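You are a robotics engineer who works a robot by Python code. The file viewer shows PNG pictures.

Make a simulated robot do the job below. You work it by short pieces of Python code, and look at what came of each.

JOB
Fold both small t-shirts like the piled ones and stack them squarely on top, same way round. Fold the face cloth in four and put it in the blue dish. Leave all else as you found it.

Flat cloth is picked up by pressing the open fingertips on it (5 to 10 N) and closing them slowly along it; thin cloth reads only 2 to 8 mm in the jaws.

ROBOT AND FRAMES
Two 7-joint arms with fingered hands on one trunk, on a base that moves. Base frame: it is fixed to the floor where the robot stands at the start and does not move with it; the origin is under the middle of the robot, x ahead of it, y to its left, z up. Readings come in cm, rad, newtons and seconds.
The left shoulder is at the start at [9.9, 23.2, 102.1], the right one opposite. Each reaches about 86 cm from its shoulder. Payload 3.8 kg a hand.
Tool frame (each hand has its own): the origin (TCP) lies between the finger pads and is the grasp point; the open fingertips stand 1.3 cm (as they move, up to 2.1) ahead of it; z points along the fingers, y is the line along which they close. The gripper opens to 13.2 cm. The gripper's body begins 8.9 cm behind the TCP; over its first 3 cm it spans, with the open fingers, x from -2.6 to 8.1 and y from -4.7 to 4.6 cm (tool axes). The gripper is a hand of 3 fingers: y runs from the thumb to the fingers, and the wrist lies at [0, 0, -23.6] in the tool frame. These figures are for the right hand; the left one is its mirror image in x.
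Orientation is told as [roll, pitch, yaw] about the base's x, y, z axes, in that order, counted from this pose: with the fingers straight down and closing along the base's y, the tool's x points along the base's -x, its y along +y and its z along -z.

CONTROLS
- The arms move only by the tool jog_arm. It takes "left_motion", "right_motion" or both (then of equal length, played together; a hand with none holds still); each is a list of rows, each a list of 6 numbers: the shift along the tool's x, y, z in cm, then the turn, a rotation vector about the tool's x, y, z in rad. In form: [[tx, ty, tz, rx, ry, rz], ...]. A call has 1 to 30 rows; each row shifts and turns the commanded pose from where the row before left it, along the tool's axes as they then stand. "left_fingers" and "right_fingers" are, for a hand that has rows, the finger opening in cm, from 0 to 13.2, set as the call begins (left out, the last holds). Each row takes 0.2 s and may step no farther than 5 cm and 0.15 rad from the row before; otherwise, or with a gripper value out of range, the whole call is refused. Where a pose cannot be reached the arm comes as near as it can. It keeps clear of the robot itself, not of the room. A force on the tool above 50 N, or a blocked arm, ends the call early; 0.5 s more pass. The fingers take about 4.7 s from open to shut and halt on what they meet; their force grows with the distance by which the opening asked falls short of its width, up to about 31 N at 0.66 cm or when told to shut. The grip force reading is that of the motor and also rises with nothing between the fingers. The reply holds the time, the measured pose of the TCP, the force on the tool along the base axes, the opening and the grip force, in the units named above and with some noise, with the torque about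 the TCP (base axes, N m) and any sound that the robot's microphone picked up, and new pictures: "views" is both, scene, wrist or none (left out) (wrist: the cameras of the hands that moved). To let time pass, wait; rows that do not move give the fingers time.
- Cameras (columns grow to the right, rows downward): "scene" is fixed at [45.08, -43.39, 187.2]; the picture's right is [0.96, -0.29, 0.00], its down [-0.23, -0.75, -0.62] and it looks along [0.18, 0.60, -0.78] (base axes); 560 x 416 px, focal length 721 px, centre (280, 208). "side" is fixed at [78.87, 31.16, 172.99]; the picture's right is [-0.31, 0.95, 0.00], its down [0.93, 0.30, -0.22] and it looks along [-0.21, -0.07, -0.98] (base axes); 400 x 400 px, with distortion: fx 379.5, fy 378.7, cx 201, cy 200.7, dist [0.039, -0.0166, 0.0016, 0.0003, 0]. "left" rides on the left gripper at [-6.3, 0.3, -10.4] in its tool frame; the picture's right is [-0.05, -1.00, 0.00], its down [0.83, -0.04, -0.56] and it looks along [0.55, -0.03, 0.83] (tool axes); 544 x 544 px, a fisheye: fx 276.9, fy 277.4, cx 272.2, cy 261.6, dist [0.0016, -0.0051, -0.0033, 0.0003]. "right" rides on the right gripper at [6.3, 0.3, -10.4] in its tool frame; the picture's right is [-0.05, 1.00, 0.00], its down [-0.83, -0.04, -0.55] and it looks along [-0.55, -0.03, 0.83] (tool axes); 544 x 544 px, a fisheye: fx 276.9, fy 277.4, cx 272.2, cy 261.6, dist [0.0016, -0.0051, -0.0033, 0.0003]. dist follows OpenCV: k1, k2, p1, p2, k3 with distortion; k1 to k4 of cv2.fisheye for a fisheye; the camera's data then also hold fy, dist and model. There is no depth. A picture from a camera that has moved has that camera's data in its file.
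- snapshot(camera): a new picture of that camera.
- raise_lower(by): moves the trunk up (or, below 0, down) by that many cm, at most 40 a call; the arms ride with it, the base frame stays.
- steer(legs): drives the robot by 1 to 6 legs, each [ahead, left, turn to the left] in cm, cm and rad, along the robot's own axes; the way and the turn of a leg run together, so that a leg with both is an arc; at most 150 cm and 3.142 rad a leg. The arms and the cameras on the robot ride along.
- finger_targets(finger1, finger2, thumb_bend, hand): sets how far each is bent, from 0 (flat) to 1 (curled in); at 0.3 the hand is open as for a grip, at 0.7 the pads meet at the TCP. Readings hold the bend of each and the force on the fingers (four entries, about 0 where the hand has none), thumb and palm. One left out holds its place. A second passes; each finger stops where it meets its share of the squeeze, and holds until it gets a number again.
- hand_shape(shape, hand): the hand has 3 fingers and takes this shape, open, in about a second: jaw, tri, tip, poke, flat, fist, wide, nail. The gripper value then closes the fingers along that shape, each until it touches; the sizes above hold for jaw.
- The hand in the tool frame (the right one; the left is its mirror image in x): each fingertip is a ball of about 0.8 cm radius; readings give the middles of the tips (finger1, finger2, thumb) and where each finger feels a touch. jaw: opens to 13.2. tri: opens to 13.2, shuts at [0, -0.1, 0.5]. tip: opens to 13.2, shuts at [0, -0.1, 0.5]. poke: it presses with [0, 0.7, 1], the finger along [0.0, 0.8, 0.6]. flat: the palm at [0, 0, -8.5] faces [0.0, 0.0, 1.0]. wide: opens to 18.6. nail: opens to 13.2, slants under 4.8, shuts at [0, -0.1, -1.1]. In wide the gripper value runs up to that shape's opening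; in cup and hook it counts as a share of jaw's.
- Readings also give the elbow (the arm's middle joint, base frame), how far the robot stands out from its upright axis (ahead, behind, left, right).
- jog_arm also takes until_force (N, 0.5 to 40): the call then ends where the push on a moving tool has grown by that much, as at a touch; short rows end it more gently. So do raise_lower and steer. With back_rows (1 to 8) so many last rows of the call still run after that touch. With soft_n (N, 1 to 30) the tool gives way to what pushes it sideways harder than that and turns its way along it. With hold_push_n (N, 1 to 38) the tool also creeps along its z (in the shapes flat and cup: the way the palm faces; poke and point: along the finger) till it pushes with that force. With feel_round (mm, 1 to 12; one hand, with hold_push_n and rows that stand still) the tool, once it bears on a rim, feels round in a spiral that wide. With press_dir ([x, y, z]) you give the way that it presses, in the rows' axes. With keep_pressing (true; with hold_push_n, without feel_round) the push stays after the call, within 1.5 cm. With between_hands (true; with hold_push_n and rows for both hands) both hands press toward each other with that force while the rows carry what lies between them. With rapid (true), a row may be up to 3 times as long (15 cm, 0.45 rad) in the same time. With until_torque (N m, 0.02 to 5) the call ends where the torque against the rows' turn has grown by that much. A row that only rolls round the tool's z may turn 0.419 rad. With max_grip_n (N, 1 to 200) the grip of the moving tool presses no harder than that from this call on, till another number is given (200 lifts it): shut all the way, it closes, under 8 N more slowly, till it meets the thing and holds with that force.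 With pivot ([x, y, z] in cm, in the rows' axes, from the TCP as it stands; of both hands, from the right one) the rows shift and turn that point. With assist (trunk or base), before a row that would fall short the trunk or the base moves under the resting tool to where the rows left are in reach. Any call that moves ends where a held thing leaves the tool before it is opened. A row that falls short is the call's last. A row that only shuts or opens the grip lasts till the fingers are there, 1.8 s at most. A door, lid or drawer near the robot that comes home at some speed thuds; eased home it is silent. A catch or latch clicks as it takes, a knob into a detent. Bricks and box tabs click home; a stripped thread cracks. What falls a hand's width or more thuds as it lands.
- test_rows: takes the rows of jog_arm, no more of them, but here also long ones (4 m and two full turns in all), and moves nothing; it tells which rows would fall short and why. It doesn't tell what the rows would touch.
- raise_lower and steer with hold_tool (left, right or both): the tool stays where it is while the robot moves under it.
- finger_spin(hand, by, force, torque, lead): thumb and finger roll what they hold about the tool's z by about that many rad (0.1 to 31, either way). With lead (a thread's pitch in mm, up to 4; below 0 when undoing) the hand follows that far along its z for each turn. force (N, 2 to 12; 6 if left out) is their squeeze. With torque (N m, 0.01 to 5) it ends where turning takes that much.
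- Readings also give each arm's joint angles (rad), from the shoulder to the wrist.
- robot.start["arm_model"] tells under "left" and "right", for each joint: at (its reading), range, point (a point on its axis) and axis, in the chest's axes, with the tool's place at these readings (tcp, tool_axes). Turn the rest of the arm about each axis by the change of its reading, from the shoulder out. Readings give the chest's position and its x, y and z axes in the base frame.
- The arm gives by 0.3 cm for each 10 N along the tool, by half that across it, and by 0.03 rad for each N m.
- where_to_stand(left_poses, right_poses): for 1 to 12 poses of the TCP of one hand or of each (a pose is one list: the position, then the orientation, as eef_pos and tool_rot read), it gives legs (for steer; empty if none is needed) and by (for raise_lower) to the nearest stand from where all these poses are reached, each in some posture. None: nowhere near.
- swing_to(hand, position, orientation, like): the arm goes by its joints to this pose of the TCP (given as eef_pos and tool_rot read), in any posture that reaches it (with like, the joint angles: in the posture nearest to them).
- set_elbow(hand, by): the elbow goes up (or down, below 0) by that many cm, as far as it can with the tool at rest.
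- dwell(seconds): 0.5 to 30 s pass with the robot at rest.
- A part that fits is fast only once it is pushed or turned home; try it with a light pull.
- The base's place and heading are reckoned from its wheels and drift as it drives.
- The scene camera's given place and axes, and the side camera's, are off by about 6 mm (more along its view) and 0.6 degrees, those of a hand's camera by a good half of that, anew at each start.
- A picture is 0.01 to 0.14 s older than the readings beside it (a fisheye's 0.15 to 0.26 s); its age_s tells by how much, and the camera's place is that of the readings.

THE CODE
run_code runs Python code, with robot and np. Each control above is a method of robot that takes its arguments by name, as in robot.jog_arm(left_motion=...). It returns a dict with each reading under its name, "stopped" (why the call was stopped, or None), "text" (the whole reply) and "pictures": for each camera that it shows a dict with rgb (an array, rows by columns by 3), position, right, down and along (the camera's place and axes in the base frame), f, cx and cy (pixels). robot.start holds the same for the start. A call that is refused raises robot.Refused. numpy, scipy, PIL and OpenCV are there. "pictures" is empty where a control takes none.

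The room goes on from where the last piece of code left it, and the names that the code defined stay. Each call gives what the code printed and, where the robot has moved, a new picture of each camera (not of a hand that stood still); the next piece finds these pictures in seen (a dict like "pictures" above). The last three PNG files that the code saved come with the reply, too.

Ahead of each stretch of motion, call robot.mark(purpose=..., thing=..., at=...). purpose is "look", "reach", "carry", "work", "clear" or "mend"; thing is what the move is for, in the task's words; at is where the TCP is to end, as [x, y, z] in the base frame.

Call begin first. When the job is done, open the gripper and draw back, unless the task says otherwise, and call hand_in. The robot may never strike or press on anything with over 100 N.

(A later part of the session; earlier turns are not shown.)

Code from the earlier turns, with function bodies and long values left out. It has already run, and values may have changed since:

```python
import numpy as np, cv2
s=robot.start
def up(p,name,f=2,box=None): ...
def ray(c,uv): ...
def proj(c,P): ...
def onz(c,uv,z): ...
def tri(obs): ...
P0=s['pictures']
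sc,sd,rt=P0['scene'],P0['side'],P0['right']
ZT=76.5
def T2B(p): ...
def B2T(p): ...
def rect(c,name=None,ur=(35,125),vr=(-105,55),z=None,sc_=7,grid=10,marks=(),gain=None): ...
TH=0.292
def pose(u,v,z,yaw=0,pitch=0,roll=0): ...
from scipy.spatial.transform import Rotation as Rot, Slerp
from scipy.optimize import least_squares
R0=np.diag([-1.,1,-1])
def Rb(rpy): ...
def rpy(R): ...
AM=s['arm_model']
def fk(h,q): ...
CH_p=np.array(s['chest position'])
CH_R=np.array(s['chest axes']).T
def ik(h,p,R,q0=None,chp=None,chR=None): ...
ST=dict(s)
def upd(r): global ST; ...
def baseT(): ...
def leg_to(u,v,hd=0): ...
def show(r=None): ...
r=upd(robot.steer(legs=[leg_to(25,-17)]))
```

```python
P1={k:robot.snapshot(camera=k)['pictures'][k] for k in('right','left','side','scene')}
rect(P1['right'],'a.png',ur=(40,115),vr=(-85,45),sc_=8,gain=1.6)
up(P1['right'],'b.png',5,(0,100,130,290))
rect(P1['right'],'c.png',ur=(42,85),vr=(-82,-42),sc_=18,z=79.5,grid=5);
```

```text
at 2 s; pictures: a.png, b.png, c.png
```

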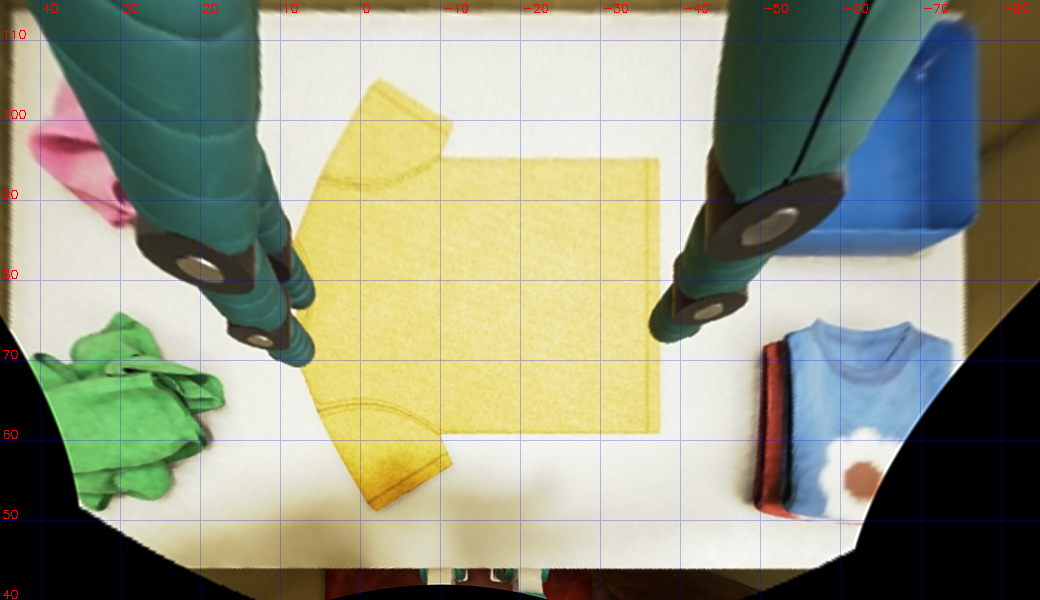

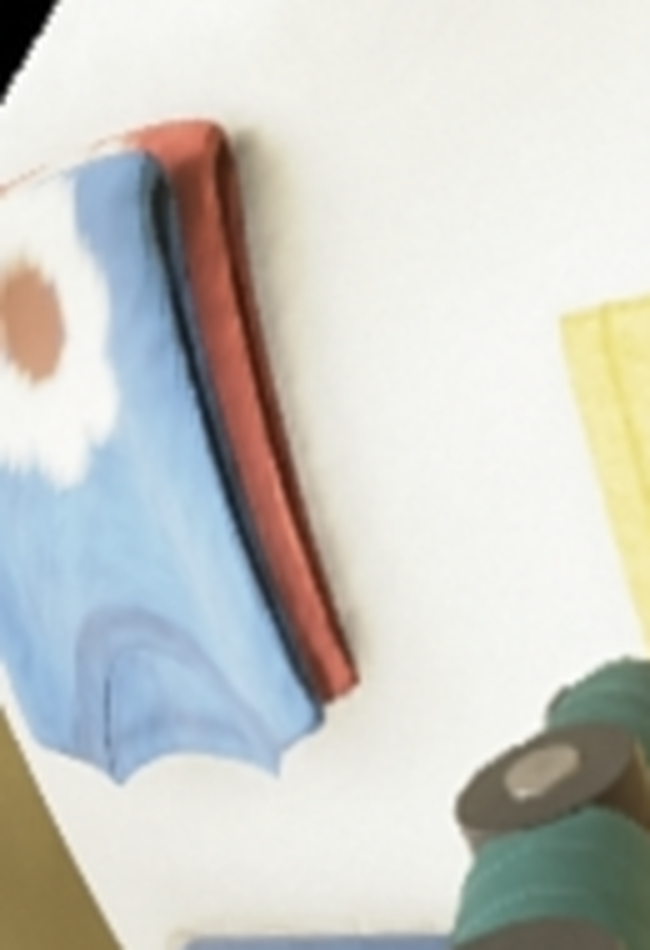

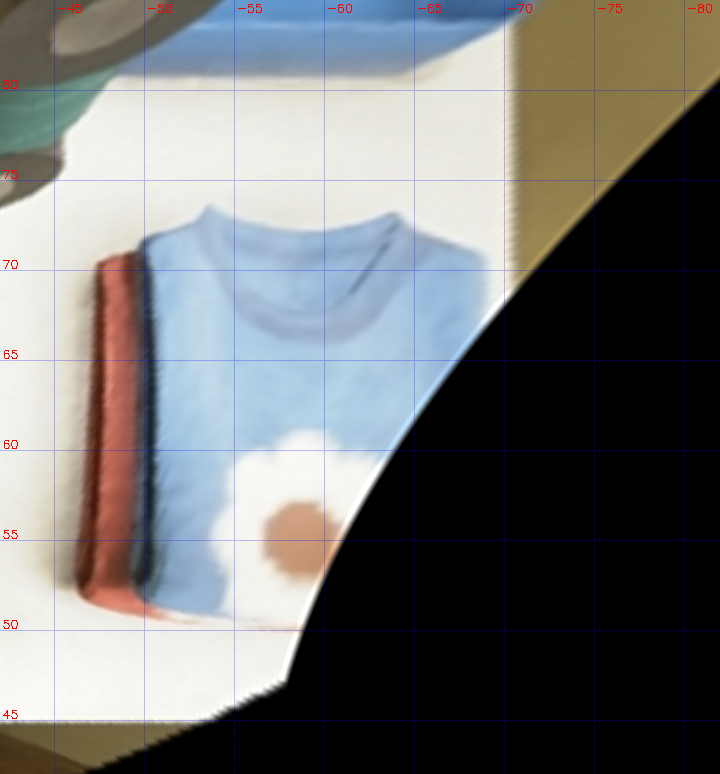

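```python
RzT=Rot.from_euler('z',TH).as_matrix()
def RT(yaw=0,fwd=0,left=0):
    """tool rotation in table frame: yaw, then tilt so that fingers point to +u by fwd, to +v by left (deg)"""
    t=Rot.from_rotvec(np.radians([left,-fwd,0])).as_matrix()
    return t@Rot.from_euler('z',np.radians(yaw)).as_matrix()@R0
def cur(h):
    return B2T(ST[h+'_eef_pos']),RzT.T@Rb(ST[h+'_tool_rot'])
def rows_from(p,R,seq):
    rows=[]
    for p2,R2 in seq:
        p2=np.array(p2,float)
        rows.append([float(x) for x in np.r_[R.T@(p2-p),Rot.from_matrix(R.T@R2).as_rotvec()]]);p,R=p2,R2
    return rows
def hyp(seq,base):
    """map poses for a hypothetical base (u,v,hd) to the present base"""
    if base is None: return seq
    b=baseT();Q=Rot.from_euler('z',b[2]-base[2]).as_matrix()
    return [(Q@(np.array(p,float)-[base[0],base[1],0])+[b[0],b[1],0],Q@R) for p,R in seq]
def test(L=None,Rr=None,base=None):
    kw={}
    if L: kw['left_motion']=rows_from(*cur('left'),hyp(L,base))
    if Rr: kw['right_motion']=rows_from(*cur('right'),hyp(Rr,base))
    try: r=robot.test_rows(**kw);print(r['text']);return r
    except robot.Refused as e: print('refused',e)
for yl in(-90,90):
  print('left yaw',yl)
  r=test([((55,-4.3,88),RT(yl)),((55,-4.3,78),RT(yl)),((68,-4.3,90),RT(yl)),((81,-4.3,80),RT(yl,-20))],
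     [((63,-35,88),RT(-90)),((63,-35,78),RT(-90)),((68,-35,83),RT(-90)),((73,-35,80),RT(-90,-20))])
print(r.keys())
```

```text
left yaw -90
left hand would fall short: row 1, 2, 3, 4 (row 1: joint 1, 2, 4 at its end (1 is at the shoulder); short by 16.0 cm and 0.803 rad; another posture of the arm reaches the last pose; with assist the robot looks for a place from which the rows are in reach)
left fingertips at the last pose, as now bent (base frame): [[85.6, 20.0, 77.0], [84.9, 22.3, 77.0], [71.9, 17.1, 82.2]]
right fingertips at the last pose, as now bent (base frame): [[86.1, -9.3, 77.0], [86.8, -11.6, 77.0], [73.1, -14.5, 82.2]]
left yaw 90
left hand would fall short: row 1, 2, 3, 4 (row 1: the arm would meet the other arm; short by 22.0 cm and 1.134 rad; another posture of the arm reaches the last pose; with assist the robot looks for a place from which the rows are in reach)
right hand would fall short: row 1 (row 1: the arm would meet the other arm; short by 14.5 cm and 0.908 rad; another posture of the arm reaches the last pose; with assist the robot looks for a place from which the rows are in reach)
left fingertips at the last pose, as now bent (base frame): [[71.6, 18.3, 82.1], [72.3, 16.0, 82.1], [85.4, 21.2, 77.1]]
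right fingertips at the last pose, as now bent (base frame): [[86.1, -9.3, 77.0], [86.8, -11.6, 77.0], [73.1, -14.5, 82.2]]
dict_keys(['stopped', 'text', 'left hand would fall short', 'right hand would fall short', 'left fingertips at the last pose, as now bent (base frame)', 'right fingertips at the last pose, as now bent (base frame)', 'pictures'])
at 2 s; pictures: scene, side
```

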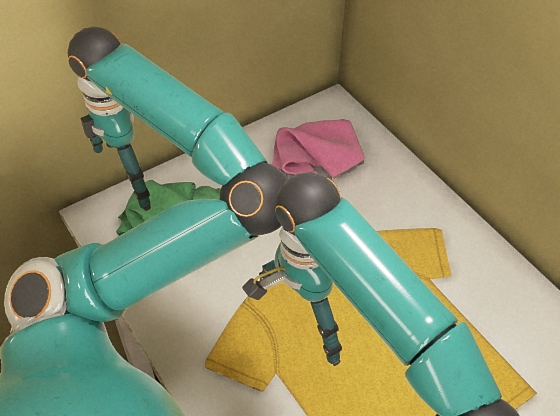

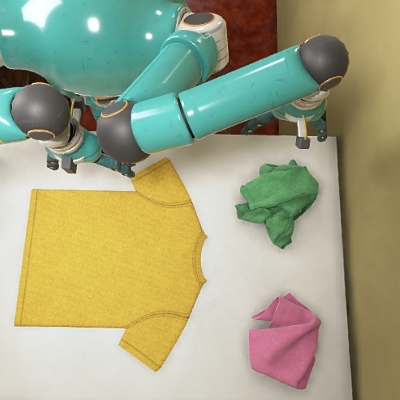

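```python
def rod(a,t):
    K=np.array([[0,-a[2],a[1]],[a[2],0,-a[0]],[-a[1],a[0],0]]);return np.eye(3)+np.sin(t)*K+(1-np.cos(t))*K@K
MD={h:dict(ax=np.array([np.array(a)/np.linalg.norm(a) for a in AM[h]['axis']]),pt=np.array(AM[h]['point']),at=np.array(AM[h]['at']),rg=np.array(AM[h]['range']),tcp=np.array(AM[h]['tcp']),ta=Rot.from_matrix(np.array(AM[h]['tool_axes']).T).as_matrix()) for h in AM}
def fkj(h,q):
    m=MD[h];R=np.eye(3);t=np.zeros(3);P=[];A=[]
    for i in range(7):
        p=m['pt'][i];P.append(R@p+t);A.append(R@m['ax'][i])
        Ri=rod(m['ax'][i],q[i]-m['at'][i]);t=R@(p-Ri@p)+t;R=R@Ri
    x=R@m['tcp']+t;P=np.array(P);A=np.array(A)
    return x,R@m['ta'],P,np.vstack([np.cross(A,x-P).T,30*A.T])
def chestT(base=None):
    p=B2T(ST['chest position']);R=RzT.T@np.array(ST['chest axes']).T
    if base is not None:
        b=baseT();Q=Rot.from_euler('z',base[2]-b[2]).as_matrix()
        p=Q@(p-[b[0],b[1],0])+[base[0],base[1],0];R=Q@R
    return p,R
def ikT(h,p,R,q0,base=None,n=60):
    cp,cR=chestT(base);pc=cR.T@(np.array(p,float)-cp);Rc=cR.T@R;q=np.array(q0,float);rg=MD[h]['rg']
    for _ in range(n):
        x,Rq,P,J=fkj(h,q);e=np.r_[pc-x,30*Rot.from_matrix(Rc@Rq.T).as_rotvec()]
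        if np.linalg.norm(e)<.02:break
        w=np.ones(7)
        for _2 in range(3):
            Jw=J*w;dq=w*(Jw.T@np.linalg.solve(Jw@Jw.T+2*np.eye(6),e))
            bad=((q<=rg[:,0]+.031)&(dq<0))|((q>=rg[:,1]-.031)&(dq>0))
            if not bad.any():break
            w[bad]=0
        dq*=min(1,.3/max(1e-9,np.abs(dq).max()));q=np.clip(q+dq,rg[:,0]+.03,rg[:,1]-.03)
    return q,np.linalg.norm(e),cp+P@cR.T
def postures(h,p,R,base=None,N=40):
    rg=MD[h]['rg'];rs=np.random.RandomState(0);out=[]
    for i in range(N):
        q,e,P=ikT(h,p,R,rg[:,0]+rs.rand(7)*(rg[:,1]-rg[:,0]),base)
        if e<.3 and all(np.abs(q-o[0]).max()>.25 for o in out): out.append((q,P[3],np.minimum(q-rg[:,0],rg[:,1]-q).min()))
    for o in sorted(out,key=lambda o:-o[2]): print(o[0],'elb',o[1],'margin %.2f'%o[2])
postures('left',(55,-4.3,78),RT(-90));print();postures('left',(81,-4.3,80),RT(-90,-20))
for yl in(-90,90):
  print('left yaw',yl)
  r=test([((66,15,96),RT(yl/3)),((66,0,90),RT(yl*.8)),((56,-4.3,86),RT(yl)),((55,-4.3,78),RT(yl)),((68,-4.3,90),RT(yl)),((81,-4.3,80),RT(yl,-20))],
     [((66,-25,97),RT(-45)),((65,-35,92),RT(-90)),((63,-35,86),RT(-90)),((63,-35,78),RT(-90)),((68,-35,83),RT(-90)),((73,-35,80),RT(-90,-20))])
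```

```text
[ 2.42  0.78 -2.05  1.17 -0.76  1.49 -2.5 ] elb [ 65.62  11.96 111.06] margin 0.50
[ 2.27  0.83 -1.75  1.17  2.16 -1.61  0.75] elb [ 66.07  14.04 107.59] margin 0.40
[ 2.13  0.83 -1.47  1.17 -1.17  1.74 -2.33] elb [ 66.34  15.02 104.06] margin 0.27
[ 2.52 -0.17  2.27  1.16  1.14  1.7   2.77] elb [ 60.78 -12.54 107.13] margin 0.23
[ 1.95  0.78 -1.1   1.17  1.72 -1.92  0.87] elb [66.44 15.01 99.17] margin 0.09
[ 2.28 -0.28  1.77  1.17  1.48  1.95  2.7 ] elb [ 60.68 -13.45 100.59] margin 0.06
[ 1.9   0.76 -1.01  1.17 -1.49  1.97 -2.27] elb [66.42 14.74 97.93] margin 0.04
[ 2.61 -0.07  2.53  1.16  0.94  1.57  2.84] elb [ 61.09 -10.82 110.45] margin 0.04
[ 2.26 -0.28  1.72  1.17 -1.63 -1.97 -0.45] elb [ 60.69 -13.41  99.98] margin 0.03
[ 2.61  0.61 -2.53  1.16  2.8  -1.35  0.41] elb [ 64.5    6.6  115.33] margin 0.03
left yaw -90
left hand would fall short: row 2, 3, 4, 5, 6 (row 2: joint 1, 2 at its end (1 is at the shoulder); short by 5.8 cm and 0.262 rad; another posture of the arm reaches the last pose; with assist the robot looks for a place from which the rows are in reach)
left fingertips at the last pose, as now bent (base frame): [[85.6, 20.0, 77.0], [84.9, 22.3, 77.0], [71.9, 17.1, 82.2]]
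right fingertips at the last pose, as now bent (base frame): [[86.1, -9.3, 77.0], [86.8, -11.6, 77.0], [73.1, -14.5, 82.2]]
left yaw 90
left hand would fall short: row 2, 3, 4, 5, 6 (row 2: joint 1, 2 at its end (1 is at the shoulder); short by 5.8 cm and 0.262 rad; another posture of the arm reaches the last pose; with assist the robot looks for a place from which the rows are in reach)
left fingertips at the last pose, as now bent (base frame): [[71.6, 18.3, 82.1], [72.3, 16.0, 82.1], [85.4, 21.2, 77.1]]
right fingertips at the last pose, as now bent (base frame): [[86.1, -9.3, 77.0], [86.8, -11.6, 77.0], [73.1, -14.5, 82.2]]
at 2 s; pictures: scene, side
```

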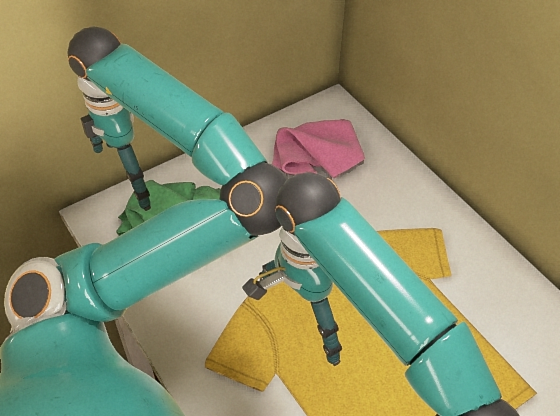

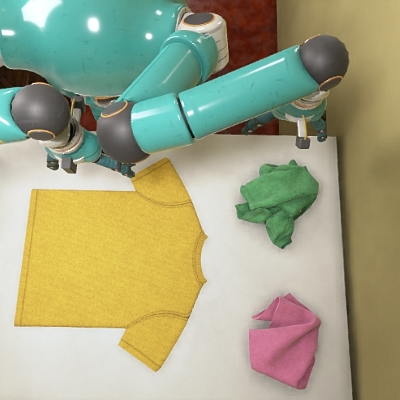

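```python
from scipy.interpolate import PchipInterpolator
def dense(p0,R0_,wps,ts,t):
    P=np.array([p0]+[w[0] for w in wps],float);Rs=[R0_]+[w[1] for w in wps]
    pos=PchipInterpolator(ts,P)(t) if len(wps)>1 else P[0]+(P[1]-P[0])*(np.array(t)[:,None]/ts[-1])
    rot=Slerp(ts,Rot.from_matrix(np.array(Rs)))(np.clip(t,0,ts[-1])).as_matrix()
    return list(zip(pos,rot))
def plan(L=None,Rr=None,step=4.0,rstep=0.13,ease=True,start=None):
    H={h:w for h,w in(('left',L),('right',Rr)) if w};n=len(next(iter(H.values())))
    st={h:(start[h] if start and h in start else cur(h)) for h in H}
    seg=np.zeros(n)
    for h,w in H.items():
        p,R=st[h]
        for i,(p2,R2) in enumerate(w):
            seg[i]=max(seg[i],np.linalg.norm(np.array(p2)-p)/step,Rot.from_matrix(R.T@R2).magnitude()/rstep,1e-3);p,R=np.array(p2,float),R2
    ts=np.r_[0,np.cumsum(seg)];N=max(1,int(np.ceil(ts[-1])))
    while True:
        x=np.arange(1,N+1)/N
        if ease and N>3: x=0.6*x+0.4*(3*x**2-2*x**3)
        rows={h:rows_from(*st[h],dense(*st[h],w,ts,x*ts[-1])) for h,w in H.items()}
        a=np.array(sum(rows.values(),[]))
        if np.linalg.norm(a[:,:3],axis=1).max()<=min(4.95,step*1.25) and np.linalg.norm(a[:,3:],axis=1).max()<=0.148: break
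        N+=1
    return rows
LOG=[]
def jog(rows,lf=None,rf=None,**kw):
    N=len(next(iter(rows.values())));k=int(np.ceil(N/30));c=int(np.ceil(N/k))
    for i in range(0,N,c):
        a={h+'_motion':rows[h][i:i+c] for h in rows}
        if i==0:
            if lf is not None:a['left_fingers']=lf
            if rf is not None:a['right_fingers']=rf
        r=upd(robot.jog_arm(**a,**kw));LOG.append(r['text'])
        if r['stopped']: print('STOPPED:',r['stopped']);break
    return r
def check(rows):
    N=len(next(iter(rows.values())));a={}
    for h in rows:
        if N<=30:a[h+'_motion']=rows[h]
        else:
            p,R=np.zeros(3),np.eye(3);seq=[]
            for w in rows[h]:
                p=p+R@w[:3];R=R@Rot.from_rotvec(w[3:]).as_matrix();seq.append((p,R))
            idx=np.unique(np.round(np.linspace(0,N-1,30)).astype(int))
            a[h+'_motion']=rows_from(np.zeros(3),np.eye(3),[seq[i] for i in idx])
    r=robot.test_rows(**a);bad=[l for l in r['text'].split('\n') if 'fall short' in l and 'no row' not in l.lower()]
    return bad
def go(L=None,Rr=None,lf=None,rf=None,step=4.0,rstep=.13,force=False,start=None,**kw):
    rows=plan(L,Rr,step,rstep,start=start);bad=check(rows)
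    if bad:
        print('\n'.join(bad))
        if not force: raise RuntimeError('would fall short')
    return jog(rows,lf,rf,**kw)
def mark(purpose,thing,p): robot.mark(purpose=purpose,thing=thing,at=[round(float(x),1) for x in T2B(p)])
def snap(k): return robot.snapshot(camera=k)['pictures'][k]
mark('reach','yellow t-shirt',(63,-34,96))
r=go(Rr=[((63,-34,96),RT(-90))]);show()
pr=snap('right');P2={'right':pr}
rect(pr,'a.png',ur=(42,115),vr=(-85,-25),sc_=12,z=80,grid=5);up(pr,'b.png',2)
for p,y in(((56,-6.4,78),-60),((57,-8,78),-60),((56,-6.4,78),-90)):
    print(p,y);postures('left',p,RT(y),N=25)
```

```text
t 5.5 stopped None base [ 24.95 -16.53  -0.01] chest [ 30.43 -16.79 100.58]
  left [ 53.57  23.55 101.73] [ 0.01  0.   -0.01] F [-0.27 -0.55  0.1 ] w 13.18 g 0.1 q [ 2.67  0.14  1.31  2.17 -2.3  -1.76 -0.35] elb [ 61.19  -4.51 117.61]
  right [ 62.98 -34.    95.94] [ 0.    0.01 -1.57] F [-0.07  0.12 -0.1 ] w 13.18 g 0.0 q [ 2.62  1.43 -1.48  2.19  2.15 -1.61  1.32] elb [ 53.34 -62.29 116.41]
(56, -6.4, 78) -60
(57, -8, 78) -60
[ 2.01  1.01 -1.28  2.47 -1.53  1.53 -0.71] elb [ 64.17  21.02 102.6 ] margin 0.05
[ 1.6   0.8  -0.83  2.45 -1.62  1.98 -0.71] elb [63.31 18.84 90.04] margin 0.03
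[ 1.6   0.8  -0.82  2.45  1.52 -1.98  2.43] elb [63.31 18.85 90.04] margin 0.03
(56, -6.4, 78) -90
at 5 s; pictures: scene, right, side, a.png, b.png
```

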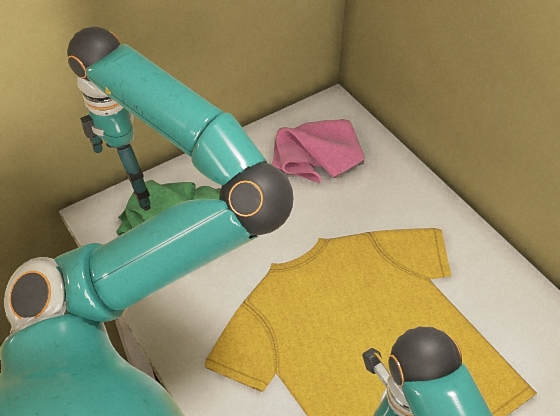

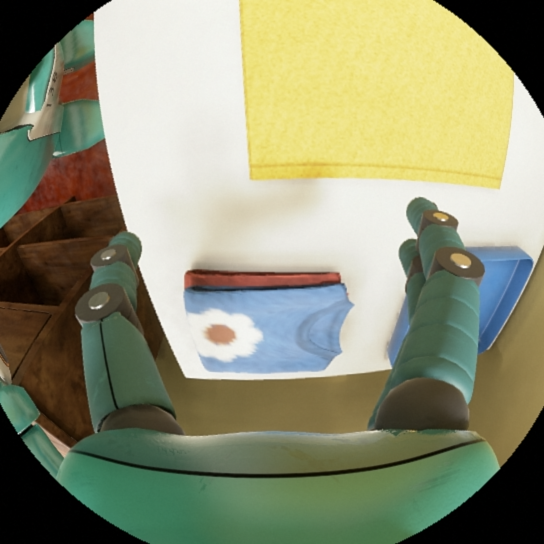

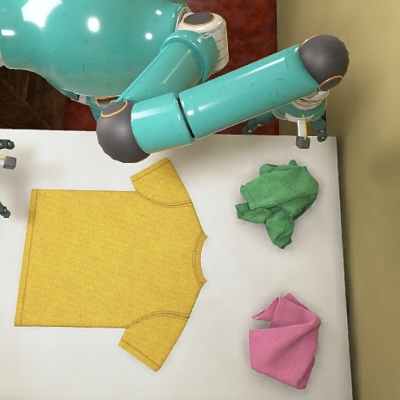

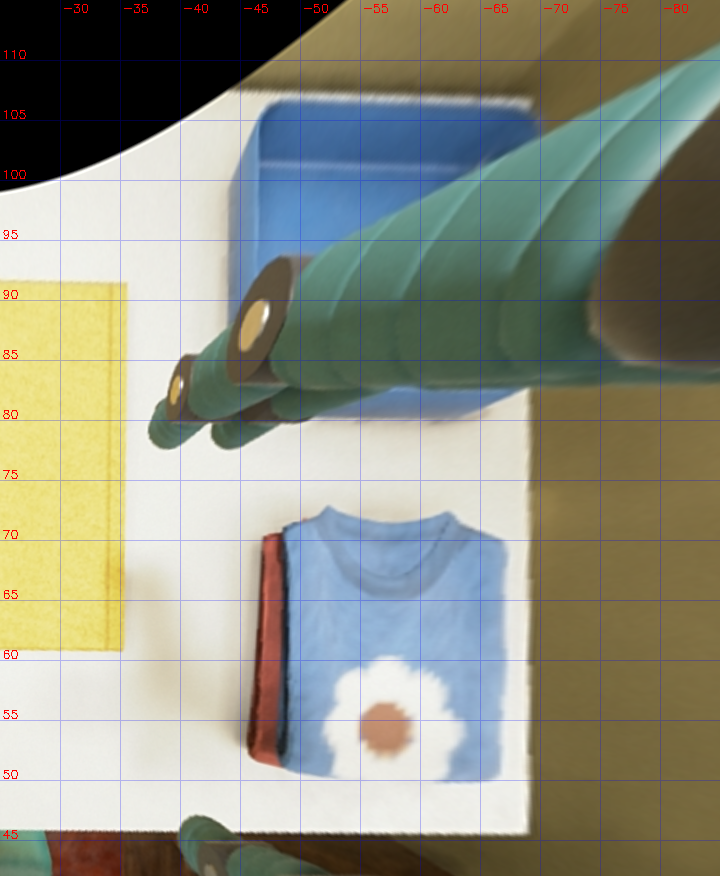

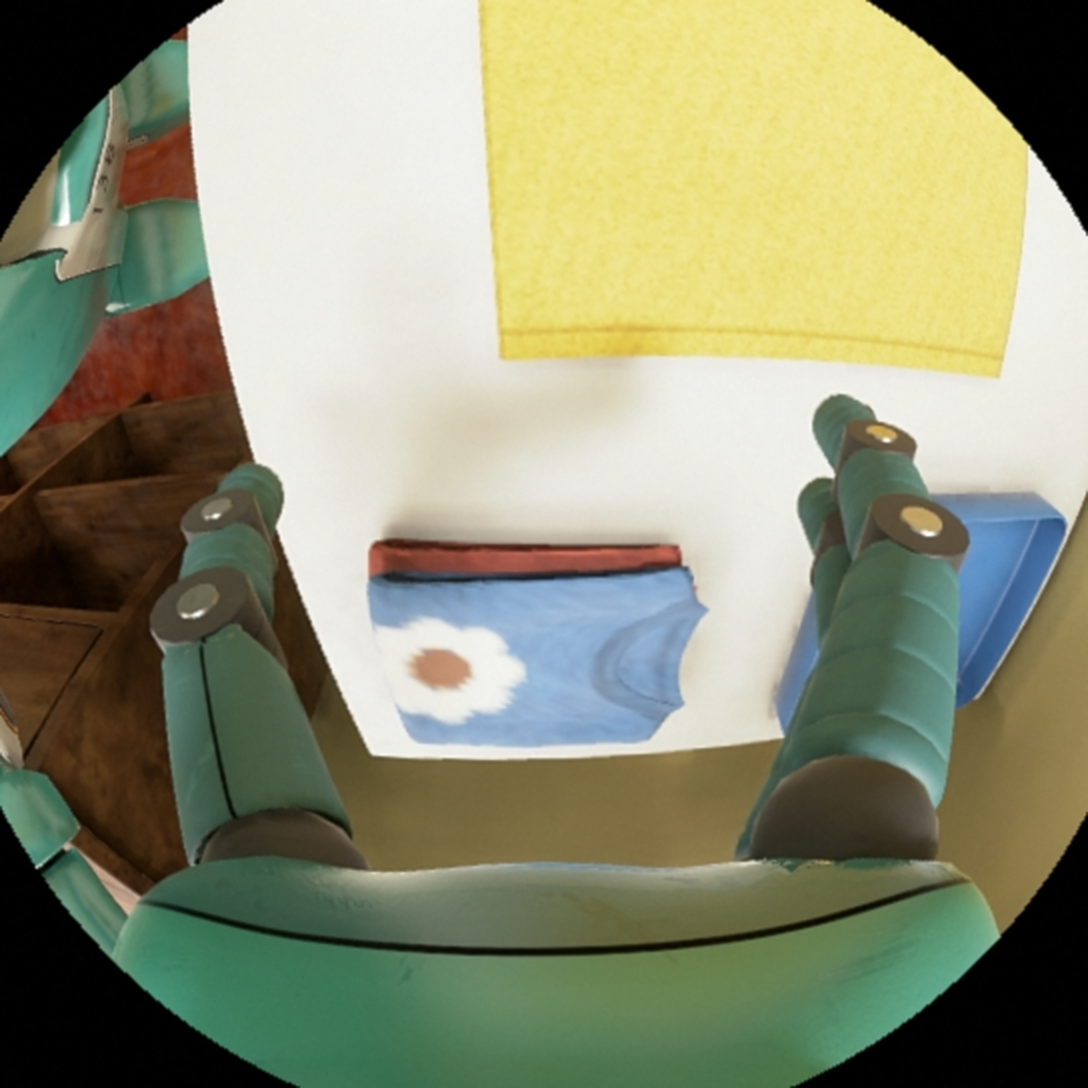

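```python
a=P1['right'];b=P2['right']
f=lambda p:(np.array(p)+.5)/5-.5+[0,100]
g=lambda p:(np.array(p)+.5)/2-.5
for n,x,y in(('neckL',(279,775),(709,608)),('neckR',(121,785),(684,705)),('flower',(28,320),(440,667)),('redcorner',(358,683),(680,547)),('bluecorner',(322,715),(690,568))):
    P,e=tri([(a,f(x)),(b,g(y))]);print(n,B2T(P),e)
for n,x,y in(('hemN',(112.5,162.5),(500,359)),('hemF',(168.5,331),(1001,378))):
    P,e=tri([(a,x),(b,g(y))]);print(n,B2T(P),e)
print(B2T(onz(b,g([(0,500),(100,400),(150,395),(0,608),(105,625)]),100)))
base=(21,-16.5,0)
postures('left',(56,-6.4,78),RT(-60),base=base,N=30);print()
postures('left',(56,-6.4,88),RT(-60),base=base,N=30);print()
postures('left',(80,-6.4,80),RT(-120,-15),base=base,N=30);print()
```

```text
neckL [ 72.09 -50.08  82.29] [array([0.2, 0.1]), array([-0.2,  0.2])]
neckR [ 71.48 -58.78  82.8 ] [array([0., 0.]), array([-0. ,  0.1])]
flower [ 55.05 -54.27  82.58] [array([1.2, 0. ]), array([-0.7,  1.6])]
redcorner [ 70.58 -47.56  79.37] [array([0.3, 0.2]), array([-0.4,  0.3])]
bluecorner [ 70.76 -47.84  81.22] [array([0.8, 0.6]), array([-1.1,  0.8])]
hemN [ 60.6  -35.6   78.83] [array([0.4, 0.3]), array([-0.5,  0.4])]
hemF [ 92.99 -35.93  78.6 ] [array([0.1, 0.7]), array([-0.9, -0.3])]
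[[ 51.97 -30.7  100.  ]
 [ 56.43 -29.24 100.  ]
 [ 57.56 -29.35 100.  ]
 [ 48.95 -33.74 100.  ]
 [ 53.59 -33.97 100.  ]]
[ 1.92  1.06 -1.19  2.4  -1.54  1.59 -0.85] elb [ 58.92  23.36 101.05] margin 0.12
[ 1.62  0.91 -0.84  2.39 -1.62  1.9  -0.85] elb [58.52 21.85 92.15] margin 0.11

[ 1.93  0.99 -0.81  2.32 -1.28  1.88 -0.81] elb [ 59.92  21.54 101.71] margin 0.13

[ 2.06  0.72 -1.26  1.06 -1.39  1.79 -2.86] elb [ 63.    12.52 101.63] margin 0.15
[ 2.57 -0.1   2.47  1.05  1.02  1.56  2.38] elb [ 57.27 -10.96 109.19] margin 0.10
[ 2.28  0.74 -1.74  1.06 -1.03  1.58 -2.94] elb [ 62.58  11.46 107.37] margin 0.06
[ 1.92  0.66 -0.95  1.05 -1.64  1.96 -2.85] elb [62.96 11.79 97.67] margin 0.05
[ 2.21 -0.27  1.59  1.06 -1.47 -1.97 -0.86] elb [ 57.11 -12.62  99.02] margin 0.04
[ 2.2  -0.27  1.58  1.06  1.68  1.97  2.29] elb [ 57.14 -12.56  98.9 ] margin 0.04
[ 2.59  0.54 -2.54  1.05  2.82 -1.32 -0.11] elb [ 60.79   4.52 114.38] margin 0.03
[ 1.91  0.64 -0.9   1.05  1.47 -1.98  0.29] elb [62.94 11.63 97.16] margin 0.03
at 5 s; pictures: none, as the robot has not moved
```

```python
mark('reach','yellow t-shirt',(59,-34,96))
r=upd(robot.steer(legs=[leg_to(21,-16.5,baseT()[2])]));show()
def jpath(h,q1,q0=None):
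    q0=np.array(ST[h+'_joint angles'] if q0 is None else q0);cp,cR=chestT()
    for t in np.linspace(0,1,9):
        x,R,P,J=fkj(h,q0+(np.array(q1)-q0)*t);print('%.2f'%t,cp+cR@x,'elb',cp+cR@P[3],'wr',cp+cR@P[5])
q,e,P=ikT('left',(57,-5,92),RT(120),[2.1,1,-1.1,2.3,-1.2,1.8,2.3]);print(q,e);jpath('left',q)
```

```text
t 6.8 stopped None base [ 21.66 -16.85  -0.01] chest [ 26.56 -16.79 100.57]
  left [ 49.73  23.54 101.71] [ 0.01  0.   -0.01] F [ 0.11 -0.66  0.2 ] w 13.18 g 0.0 q [ 2.67  0.14  1.31  2.17 -2.3  -1.76 -0.35] elb [ 57.33  -4.5  117.59]
  right [ 59.17 -34.01  95.97] [ 0.    0.   -1.57] F [ 0.16 -0.15 -0.2 ] w 13.18 g 0.2 q [ 2.62  1.42 -1.48  2.19  2.15 -1.62  1.33] elb [ 49.47 -62.27 116.51]
[ 2.15  1.15 -0.95  2.27 -1.14  1.78  2.21] 0.019635453014018048
0.00 [ 49.75  23.49 101.69] elb [ 57.37  -4.54 117.55] wr [ 49.8   23.32 125.32]
0.12 [ 41.92  36.54 110.03] elb [ 58.79  -0.77 117.27] wr [ 44.11  22.52 128.93]
0.25 [ 29.61  39.35 124.92] elb [ 59.81   2.92 116.65] wr [ 39.79  19.17 131.8 ]
0.38 [ 19.53  27.64 140.  ] elb [ 60.47   6.52 115.72] wr [ 37.65  13.91 133.58]
0.50 [ 18.8    5.51 147.35] elb [ 60.77  10.05 114.53] wr [ 38.1    7.74 133.88]
0.62 [ 28.93 -16.09 141.94] elb [ 60.71  13.53 113.13] wr [ 41.03   1.79 132.33]
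0.75 [ 43.95 -26.15 125.34] elb [ 60.24  17.01 111.56] wr [ 45.87  -2.83 128.7 ]
0.88 [ 54.93 -20.76 105.5 ] elb [ 59.27  20.49 109.91] wr [ 51.6   -5.26 123.02]
1.00 [57.   -4.99 91.99] elb [ 57.73  23.96 108.28] wr [ 57.    -5.01 115.62]
at 7 s; pictures: scene, right, left, side
```

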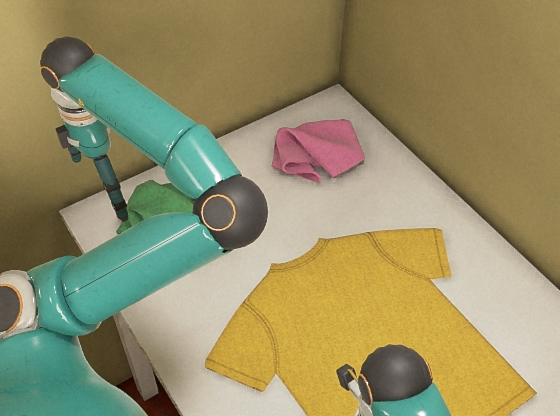

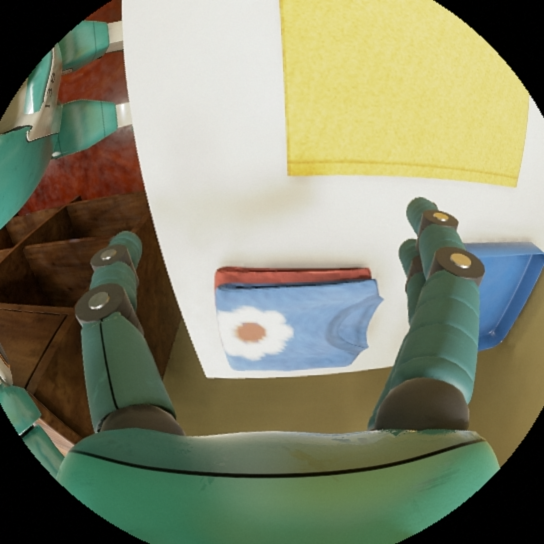

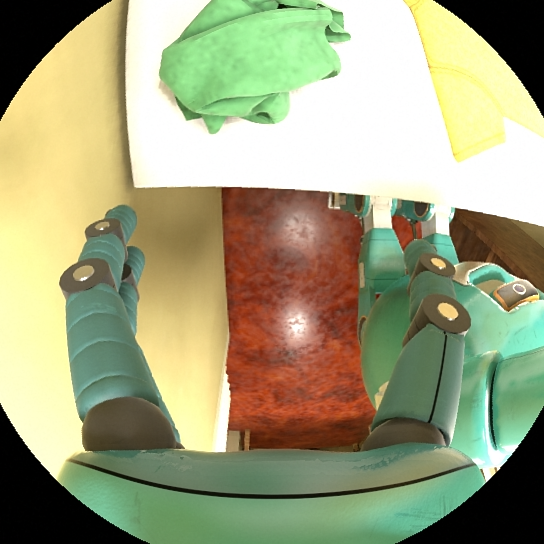

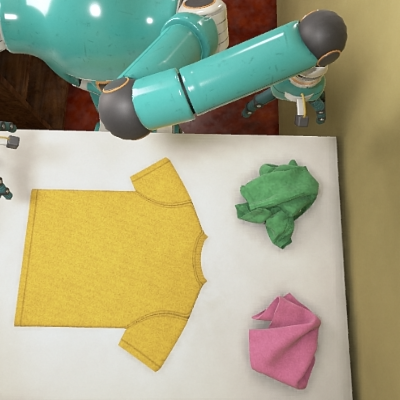

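```python
def baseT():
    c=B2T(ST['chest position']);ya=RzT.T@np.array(ST['chest axes'][1]);hd=np.arctan2(-ya[0],ya[1])
    return np.array([c[0]-CHX*np.cos(hd),c[1]-CHX*np.sin(hd),hd])
CHX=5.46
def leg_to(u,v,hd=0):
    b=baseT();th=hd-b[2];h=b[2]
    D=np.array([[np.cos(h),np.sin(h)],[-np.sin(h),np.cos(h)]])@(np.array([u,v])-b[:2])
    if abs(th)>1e-3:
        V=np.array([[np.sin(th),-(1-np.cos(th))],[1-np.cos(th),np.sin(th)]])/th
        D=np.linalg.solve(V,D)
    return [float(D[0]),float(D[1]),float(th)]
from scipy.optimize import minimize
q0=np.array(ST['left_joint angles']);qT=q.copy();cp,cR=chestT()
def seg(a,b):
    X=[];E=[]
    for t in np.linspace(0,1,8):
        x,R,P,J=fkj('left',a+(b-a)*t);X.append(cp+cR@x);E.append(cp+cR@P[3])
    X=np.array(X);E=np.array(E);d=X[-1]-X[0];tt=np.clip((X-X[0])@d/(d@d),0,1)
    dev=np.linalg.norm(X-X[0]-tt[:,None]*d,axis=1).max()
    pen=max(0,dev-15)+max(0,X[:,1].max()-27)+max(0,X[:,0].max()-98)+max(0,min(X[0,2],X[-1,2])-3-X[:,2].min())+max(0,91-X[:,2].min())+max(0,92-E[:,2].min())+max(0,E[:,1].max()-30)+max(0,-12-X[:,1].min())
    return np.linalg.norm(np.diff(X,axis=0),axis=1).sum(),pen
def cost(m):
    a,pa=seg(q0,m);b,pb=seg(m,qT);return a+b+10*(pa+pb)+3*(np.abs(m-q0).max()+np.abs(m-qT).max())
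rg=MD['left']['rg'];res=[]
for sd_ in range(6):
    rs=np.random.RandomState(sd_);m=(q0+qT)/2+rs.randn(7)*.4;m[3]=1.0
    o=minimize(cost,np.clip(m,rg[:,0]+.1,rg[:,1]-.1),method='SLSQP',bounds=list(zip(rg[:,0]+.1,rg[:,1]-.1)),options=dict(maxiter=40));res.append((o.fun,o.x));print(o.fun,o.x)
qm=min(res,key=lambda x:x[0])[1];jpath('left',qm,q0);print();jpath('left',qT,qm)
```

```text
425.1936809173516 [ 2.49 -0.3  -0.39  2.41  1.36  0.72  2.4 ]
426.9251654919611 [ 2.87  0.02  0.74  0.13 -2.76 -1.74  0.6 ]
334.90698838007705 [ 1.27  2.32 -1.3   2.41 -2.76 -1.91  1.57]
426.92558676674764 [ 2.87  0.02  0.74  0.13 -2.76 -1.74  0.77]
431.81353204492854 [ 1.34  1.11  0.09  2.41 -2.76 -1.4   0.71]
453.9863502691909 [ 2.75  0.83 -0.39  1.48  1.39  1.91  0.54]
0.00 [ 49.75  23.49 101.69] elb [ 57.37  -4.54 117.55] wr [ 49.8   23.32 125.32]
0.12 [ 40.67  27.62 104.07] elb [ 60.71   4.32 115.05] wr [ 42.68  24.71 127.43]
0.25 [ 32.44  26.8  107.78] elb [ 61.29  13.15 111.79] wr [ 38.76  21.02 129.8 ]
0.38 [ 27.65  22.16 111.91] elb [ 59.19  21.3  108.71] wr [ 39.98  14.84 130.69]
0.50 [ 27.24  15.96 114.87] elb [ 54.77  28.23 106.64] wr [ 45.69   9.6  128.19]
0.62 [ 30.2   10.6  115.39] elb [ 48.66  33.46 106.18] wr [ 52.88   8.17 121.57]
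0.75 [ 34.31   7.65 113.35] elb [ 41.64  36.54 107.68] wr [ 57.57  11.62 112.11]
0.88 [ 37.35   7.34 109.81] elb [ 34.66  37.08 111.15] wr [ 56.78  18.8  102.76]
1.00 [ 38.16   8.73 106.33] elb [ 28.68  34.8  116.2 ] wr [49.9  26.83 96.7 ]

0.00 [ 38.16   8.73 106.33] elb [ 28.68  34.8  116.2 ] wr [49.9  26.83 96.7 ]
0.12 [ 48.04   2.29 104.94] elb [ 31.5   36.55 112.97] wr [53.28 23.87 96.88]
0.25 [ 58.16  -2.3  104.3 ] elb [ 34.99  37.4  110.14] wr [56.29 20.36 97.89]
0.38 [ 66.5   -5.67 102.84] elb [ 38.95  37.3  107.9 ] wr [58.71 16.41 99.68]
0.50 [71.4  -8.6  99.87] elb [ 43.18  36.27 106.37] wr [ 60.36  12.16 102.17]
0.62 [ 71.93 -11.08  95.91] elb [ 47.41  34.34 105.66] wr [ 61.08   7.75 105.2 ]
0.75 [ 68.34 -12.03  92.28] elb [ 51.41  31.57 105.77] wr [ 60.78   3.32 108.59]
0.88 [ 62.4  -10.08  90.53] elb [ 54.92  28.08 106.67] wr [ 59.42  -0.98 112.13]
1.00 [57.   -4.99 91.99] elb [ 57.73  23.96 108.28] wr [ 57.    -5.01 115.62]
at 7 s; pictures: none, as the robot has not moved
```

```python
def X_of(q):
    x,R,P,J=fkj('left',q);return cp+cR@x,cR@R,cp+P@cR.T
def ev(a,b,n=7):
    o=[X_of(a+(b-a)*t) for t in np.linspace(0,1,n)];X=np.array([k[0] for k in o]);E=np.array([k[2][3] for k in o])
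    d=X[-1]-X[0];tt=np.clip((X-X[0])@d/(d@d+1e-9),0,1);dev=np.linalg.norm(X-X[0]-tt[:,None]*d,axis=1).max()
    pen=max(0,X[:,1].max()-27)+max(0,X[:,0].max()-98)+max(0,90-X[:,2].min())+max(0,91-E[:,2].min())+max(0,E[:,1].max()-31)+max(0,-14-X[:,1].min())+max(0,min(X[0,2],X[-1,2])-3-X[:,2].min())
    return np.linalg.norm(np.diff(X,axis=0),axis=1).sum(),dev,pen
def cost2(z):
    a,b=z[:7],z[7:]
    l1,d1,p1=ev(q0,a);l2,d2,p2=ev(a,b);l3,d3,p3=ev(b,qT)
    ex=max(0,.6-a[2])+max(0,a[5]+.5)+max(0,b[2]+.4)+max(0,.5-b[5])
    return l1+l2+l3+5*(p1+p2+p3+max(0,d2-16))+100*ex+4*(np.abs(a-q0).sum()+np.abs(a-b).sum()+np.abs(b-qT).sum())
import time;t0=time.time();res=[]
for sd_ in range(3):
    rs=np.random.RandomState(sd_);z=np.r_[1.9,.1,.8,1.3,-2,-.6,.3,1.7,.6,-.5,1.5,-1.4,.6,1.4]+rs.randn(14)*.1*sd_
    o=minimize(cost2,z,method='SLSQP',bounds=list(zip(rg[:,0]+.1,rg[:,1]-.1))*2,options=dict(maxiter=60));res.append((o.fun,o.x));print(o.fun,o.x,time.time()-t0)
z=min(res,key=lambda x:x[0])[1];qa,qb=z[:7],z[7:]
jpath('left',qa,q0);print();jpath('left',qb,qa);print();jpath('left',qT,qb);print(ev(q0,qa),ev(qa,qb),ev(qb,qT))
```

```text
206.534231521413 [ 1.86 -0.3   0.6   1.71 -2.33 -1.41  0.2   1.7   1.32 -0.4   1.35 -0.29
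  0.86  1.54] 4.492979526519775
207.95957407689772 [ 1.99 -0.3   0.6   1.3  -2.76 -1.33  0.53  1.44  1.23 -0.4   2.03 -1.14
  0.91  1.44] 9.242413759231567
206.63388159873497 [ 1.86 -0.3   0.6   1.8  -2.3  -1.42  0.32  1.79  1.35 -0.4   1.32 -0.32
  0.99  1.21] 13.440438747406006
0.00 [ 49.75  23.49 101.69] elb [ 57.37  -4.54 117.55] wr [ 49.8   23.32 125.32]
0.12 [ 50.22  25.37 103.61] elb [ 58.51  -5.82 114.28] wr [ 52.69  20.77 126.66]
0.25 [ 51.26  26.56 105.89] elb [ 59.27  -7.01 110.88] wr [ 55.86  17.73 127.32]
0.38 [ 52.94  26.99 108.29] elb [ 59.64  -8.11 107.4 ] wr [ 59.17  14.28 127.21]
0.50 [ 55.25  26.59 110.56] elb [ 59.6   -9.12 103.9 ] wr [ 62.47  10.5  126.29]
0.62 [ 58.14  25.36 112.47] elb [ 59.16 -10.06 100.46] wr [ 65.57   6.45 124.54]
0.75 [ 61.48  23.32 113.82] elb [ 58.32 -10.94  97.12] wr [ 68.32   2.24 122.03]
0.88 [ 65.1   20.49 114.44] elb [ 57.1  -11.76  93.94] wr [ 70.56  -2.08 118.83]
1.00 [ 68.8   16.96 114.24] elb [ 55.53 -12.52  90.99] wr [ 72.16  -6.42 115.08]

0.00 [ 68.8   16.96 114.24] elb [ 55.53 -12.52  90.99] wr [ 72.16  -6.42 115.08]
0.12 [ 74.87  19.37 123.35] elb [58.96 -7.28 91.18] wr [ 73.23  -3.37 117.16]
0.25 [ 79.43  17.97 132.37] elb [61.33 -1.53 91.67] wr [ 74.16  -0.54 118.66]
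0.38 [ 82.78  13.39 138.98] elb [62.59  4.51 92.51] wr [ 75.09   2.3  119.58]
0.50 [ 85.26   7.39 141.62] elb [62.71 10.59 93.7 ] wr [ 76.05   5.42 119.95]
0.62 [ 86.88   2.18 140.18] elb [61.71 16.5  95.24] wr [ 76.92   9.08 119.89]
0.75 [ 87.24  -0.54 135.86] elb [59.64 22.   97.12] wr [ 77.48  13.5  119.56]
0.88 [ 85.88  -0.07 130.65] elb [56.59 26.9  99.31] wr [ 77.42  18.76 119.15]
1.00 [ 82.58   3.27 126.41] elb [ 52.68  31.   101.76] wr [ 76.38  24.8  118.9 ]

0.00 [ 82.58   3.27 126.41] elb [ 52.68  31.   101.76] wr [ 76.38  24.8  118.9 ]
0.12 [ 77.88  -3.59 122.38] elb [ 53.52  30.2  102.33] wr [ 75.56  19.77 119.63]
0.25 [ 72.95  -8.55 117.51] elb [ 54.31  29.37 102.97] wr [ 74.16  14.92 120.04]
0.38 [ 68.24 -11.55 112.18] elb [ 55.05  28.51 103.69] wr [ 72.21  10.35 120.12]
0.50 [ 64.11 -12.68 106.81] elb [ 55.73  27.63 104.48] wr [ 69.79   6.18 119.86]
0.62 [ 60.84 -12.22 101.8 ] elb [ 56.34  26.73 105.34] wr [ 66.97   2.49 119.25]
0.75 [ 58.58 -10.5   97.49] elb [ 56.88  25.82 106.26] wr [ 63.83  -0.65 118.32]
0.88 [57.34 -7.95 94.16] elb [ 57.35  24.9  107.24] wr [ 60.47  -3.16 117.09]
1.00 [57.   -4.99 91.99] elb [ 57.73  23.96 108.28] wr [ 57.    -5.01 115.62]
(np.float64(29.2228835161591), np.float64(7.100540530107704), np.float64(0.008183524649666651)) (np.float64(59.06247423892229), np.float64(15.984158662794227), np.float64(0.008183524649666651)) (np.float64(51.46467679008286), np.float64(11.061966482442264), 0)
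at 7 s; pictures: none, as the robot has not moved
```

```python
def swing(h,p,R,like):
    r=upd(robot.swing_to(hand=h,position=[float(x) for x in T2B(p)],orientation=[float(x) for x in rpy(RzT@R)],like=[float(x) for x in like]));return r
def cost3(m):
    l1,d1,p1=ev(q0,m);l2,d2,p2=ev(m,qT)
    return l1+l2+8*(p1+p2+max(0,d2-17.5)+max(0,d1-17.5))+4*(np.abs(m-q0).sum()+np.abs(m-qT).sum())
res=[]
for z in(qb,(qa+qb)/2,np.array([2,.3,.2,1,-1.2,0,.8]),np.array([2,.6,-.3,.8,-.5,.5,.5])):
    o=minimize(cost3,z,method='SLSQP',bounds=list(zip(rg[:,0]+.1,rg[:,1]-.1)),options=dict(maxiter=60));res.append((o.fun,o.x));print(o.fun,o.x,ev(q0,o.x),ev(o.x,qT))
qm=min(res,key=lambda x:x[0])[1]
e1,e2=ev(q0,qm,15),ev(qm,qT,15)
two=max(e1[1],e2[1])<18.5 and e1[2]+e2[2]<1 and e1[0]+e2[0]<150
print('two',two)
mark('reach','yellow t-shirt',(57,-5,92))
for qq in ([qm,qT] if two else [qa,qb,qT]):
    p,R,_=X_of(qq);r=swing('left',p,R,qq);show()
    if r['stopped'] or np.abs(np.array(ST['left_joint angles'])-qq).max()>.6: print('differs');break
```

```text
375.53038607679713 [ 2.67  0.18 -0.03  2.41  1.37  1.6   2.21] (np.float64(113.69969793542205), np.float64(20.974669169901325), np.float64(12.493662882449357)) (np.float64(68.21502279881368), np.float64(17.499586123509697), 0)
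320.7874217165629 [ 1.21  1.77 -1.25  2.41 -2.72 -1.87  1.28] (np.float64(50.437878220936625), np.float64(17.499975789184983), np.float64(7.193340293738931)) (np.float64(60.62588689622716), np.float64(17.14006221342592), np.float64(10.91480154953048))
286.7242568591346 [ 1.23  2.15 -1.16  2.41 -2.76 -1.91  0.19] (np.float64(50.886417744149156), np.float64(17.173719148342503), np.float64(6.720029435466085)) (np.float64(62.82492652401178), np.float64(17.4999880287616), np.float64(6.4534745499722685))
376.41906856193964 [ 2.67  0.26 -0.    2.41  1.45  1.56 -0.09] (np.float64(112.60999055500231), np.float64(20.121687541676632), np.float64(13.303135541647862)) (np.float64(69.9045678774023), np.float64(17.49389412235049), 0)
two False
Traceback (most recent call last):
  File "code15", line 16, in <module>
    p,R,_=X_of(qq);r=swing('left',p,R,qq);show()
                     ~~~~~^^^^^^^^^^^^^^^
  File "code15", line 3, in swing
    r=upd(robot.swing_to(hand=h,position=[float(x) for x in T2B(p)],orientation=[float(x) for x in rpy(RzT@R)],like=[float(x) for x in like]));return r
          ~~~~~~~~~~~~~~^^^^^^^^^^^^^^^^^^^^^^^^^^^^^^^^^^^^^^^^^^^^^^^^^^^^^^^^^^^^^^^^^^^^^^^^^^^^^^^^^^^^^^^^^^^^^^^^^^^^^^^^^^^^^^^^^^^^^
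Refused: it found no way there; nothing moved
at 7 s; pictures: scene, side
```

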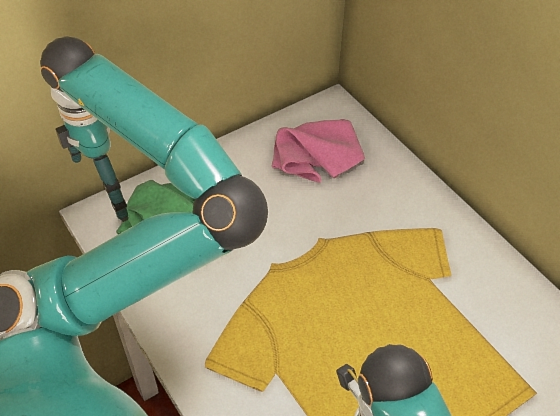

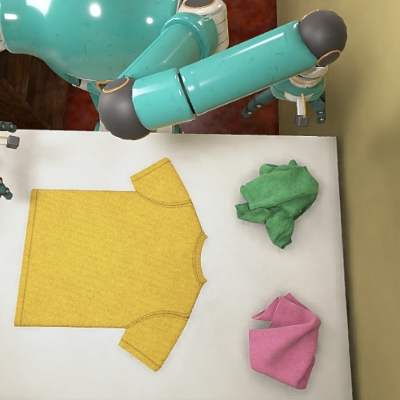

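```python
try:
    r=swing('left',(58,-4,94),RT(120),qT);print(r['text']);show()
except robot.Refused as e: print(e)
```

```text
it found no way there; nothing moved
at 7 s; pictures: scene, side
```

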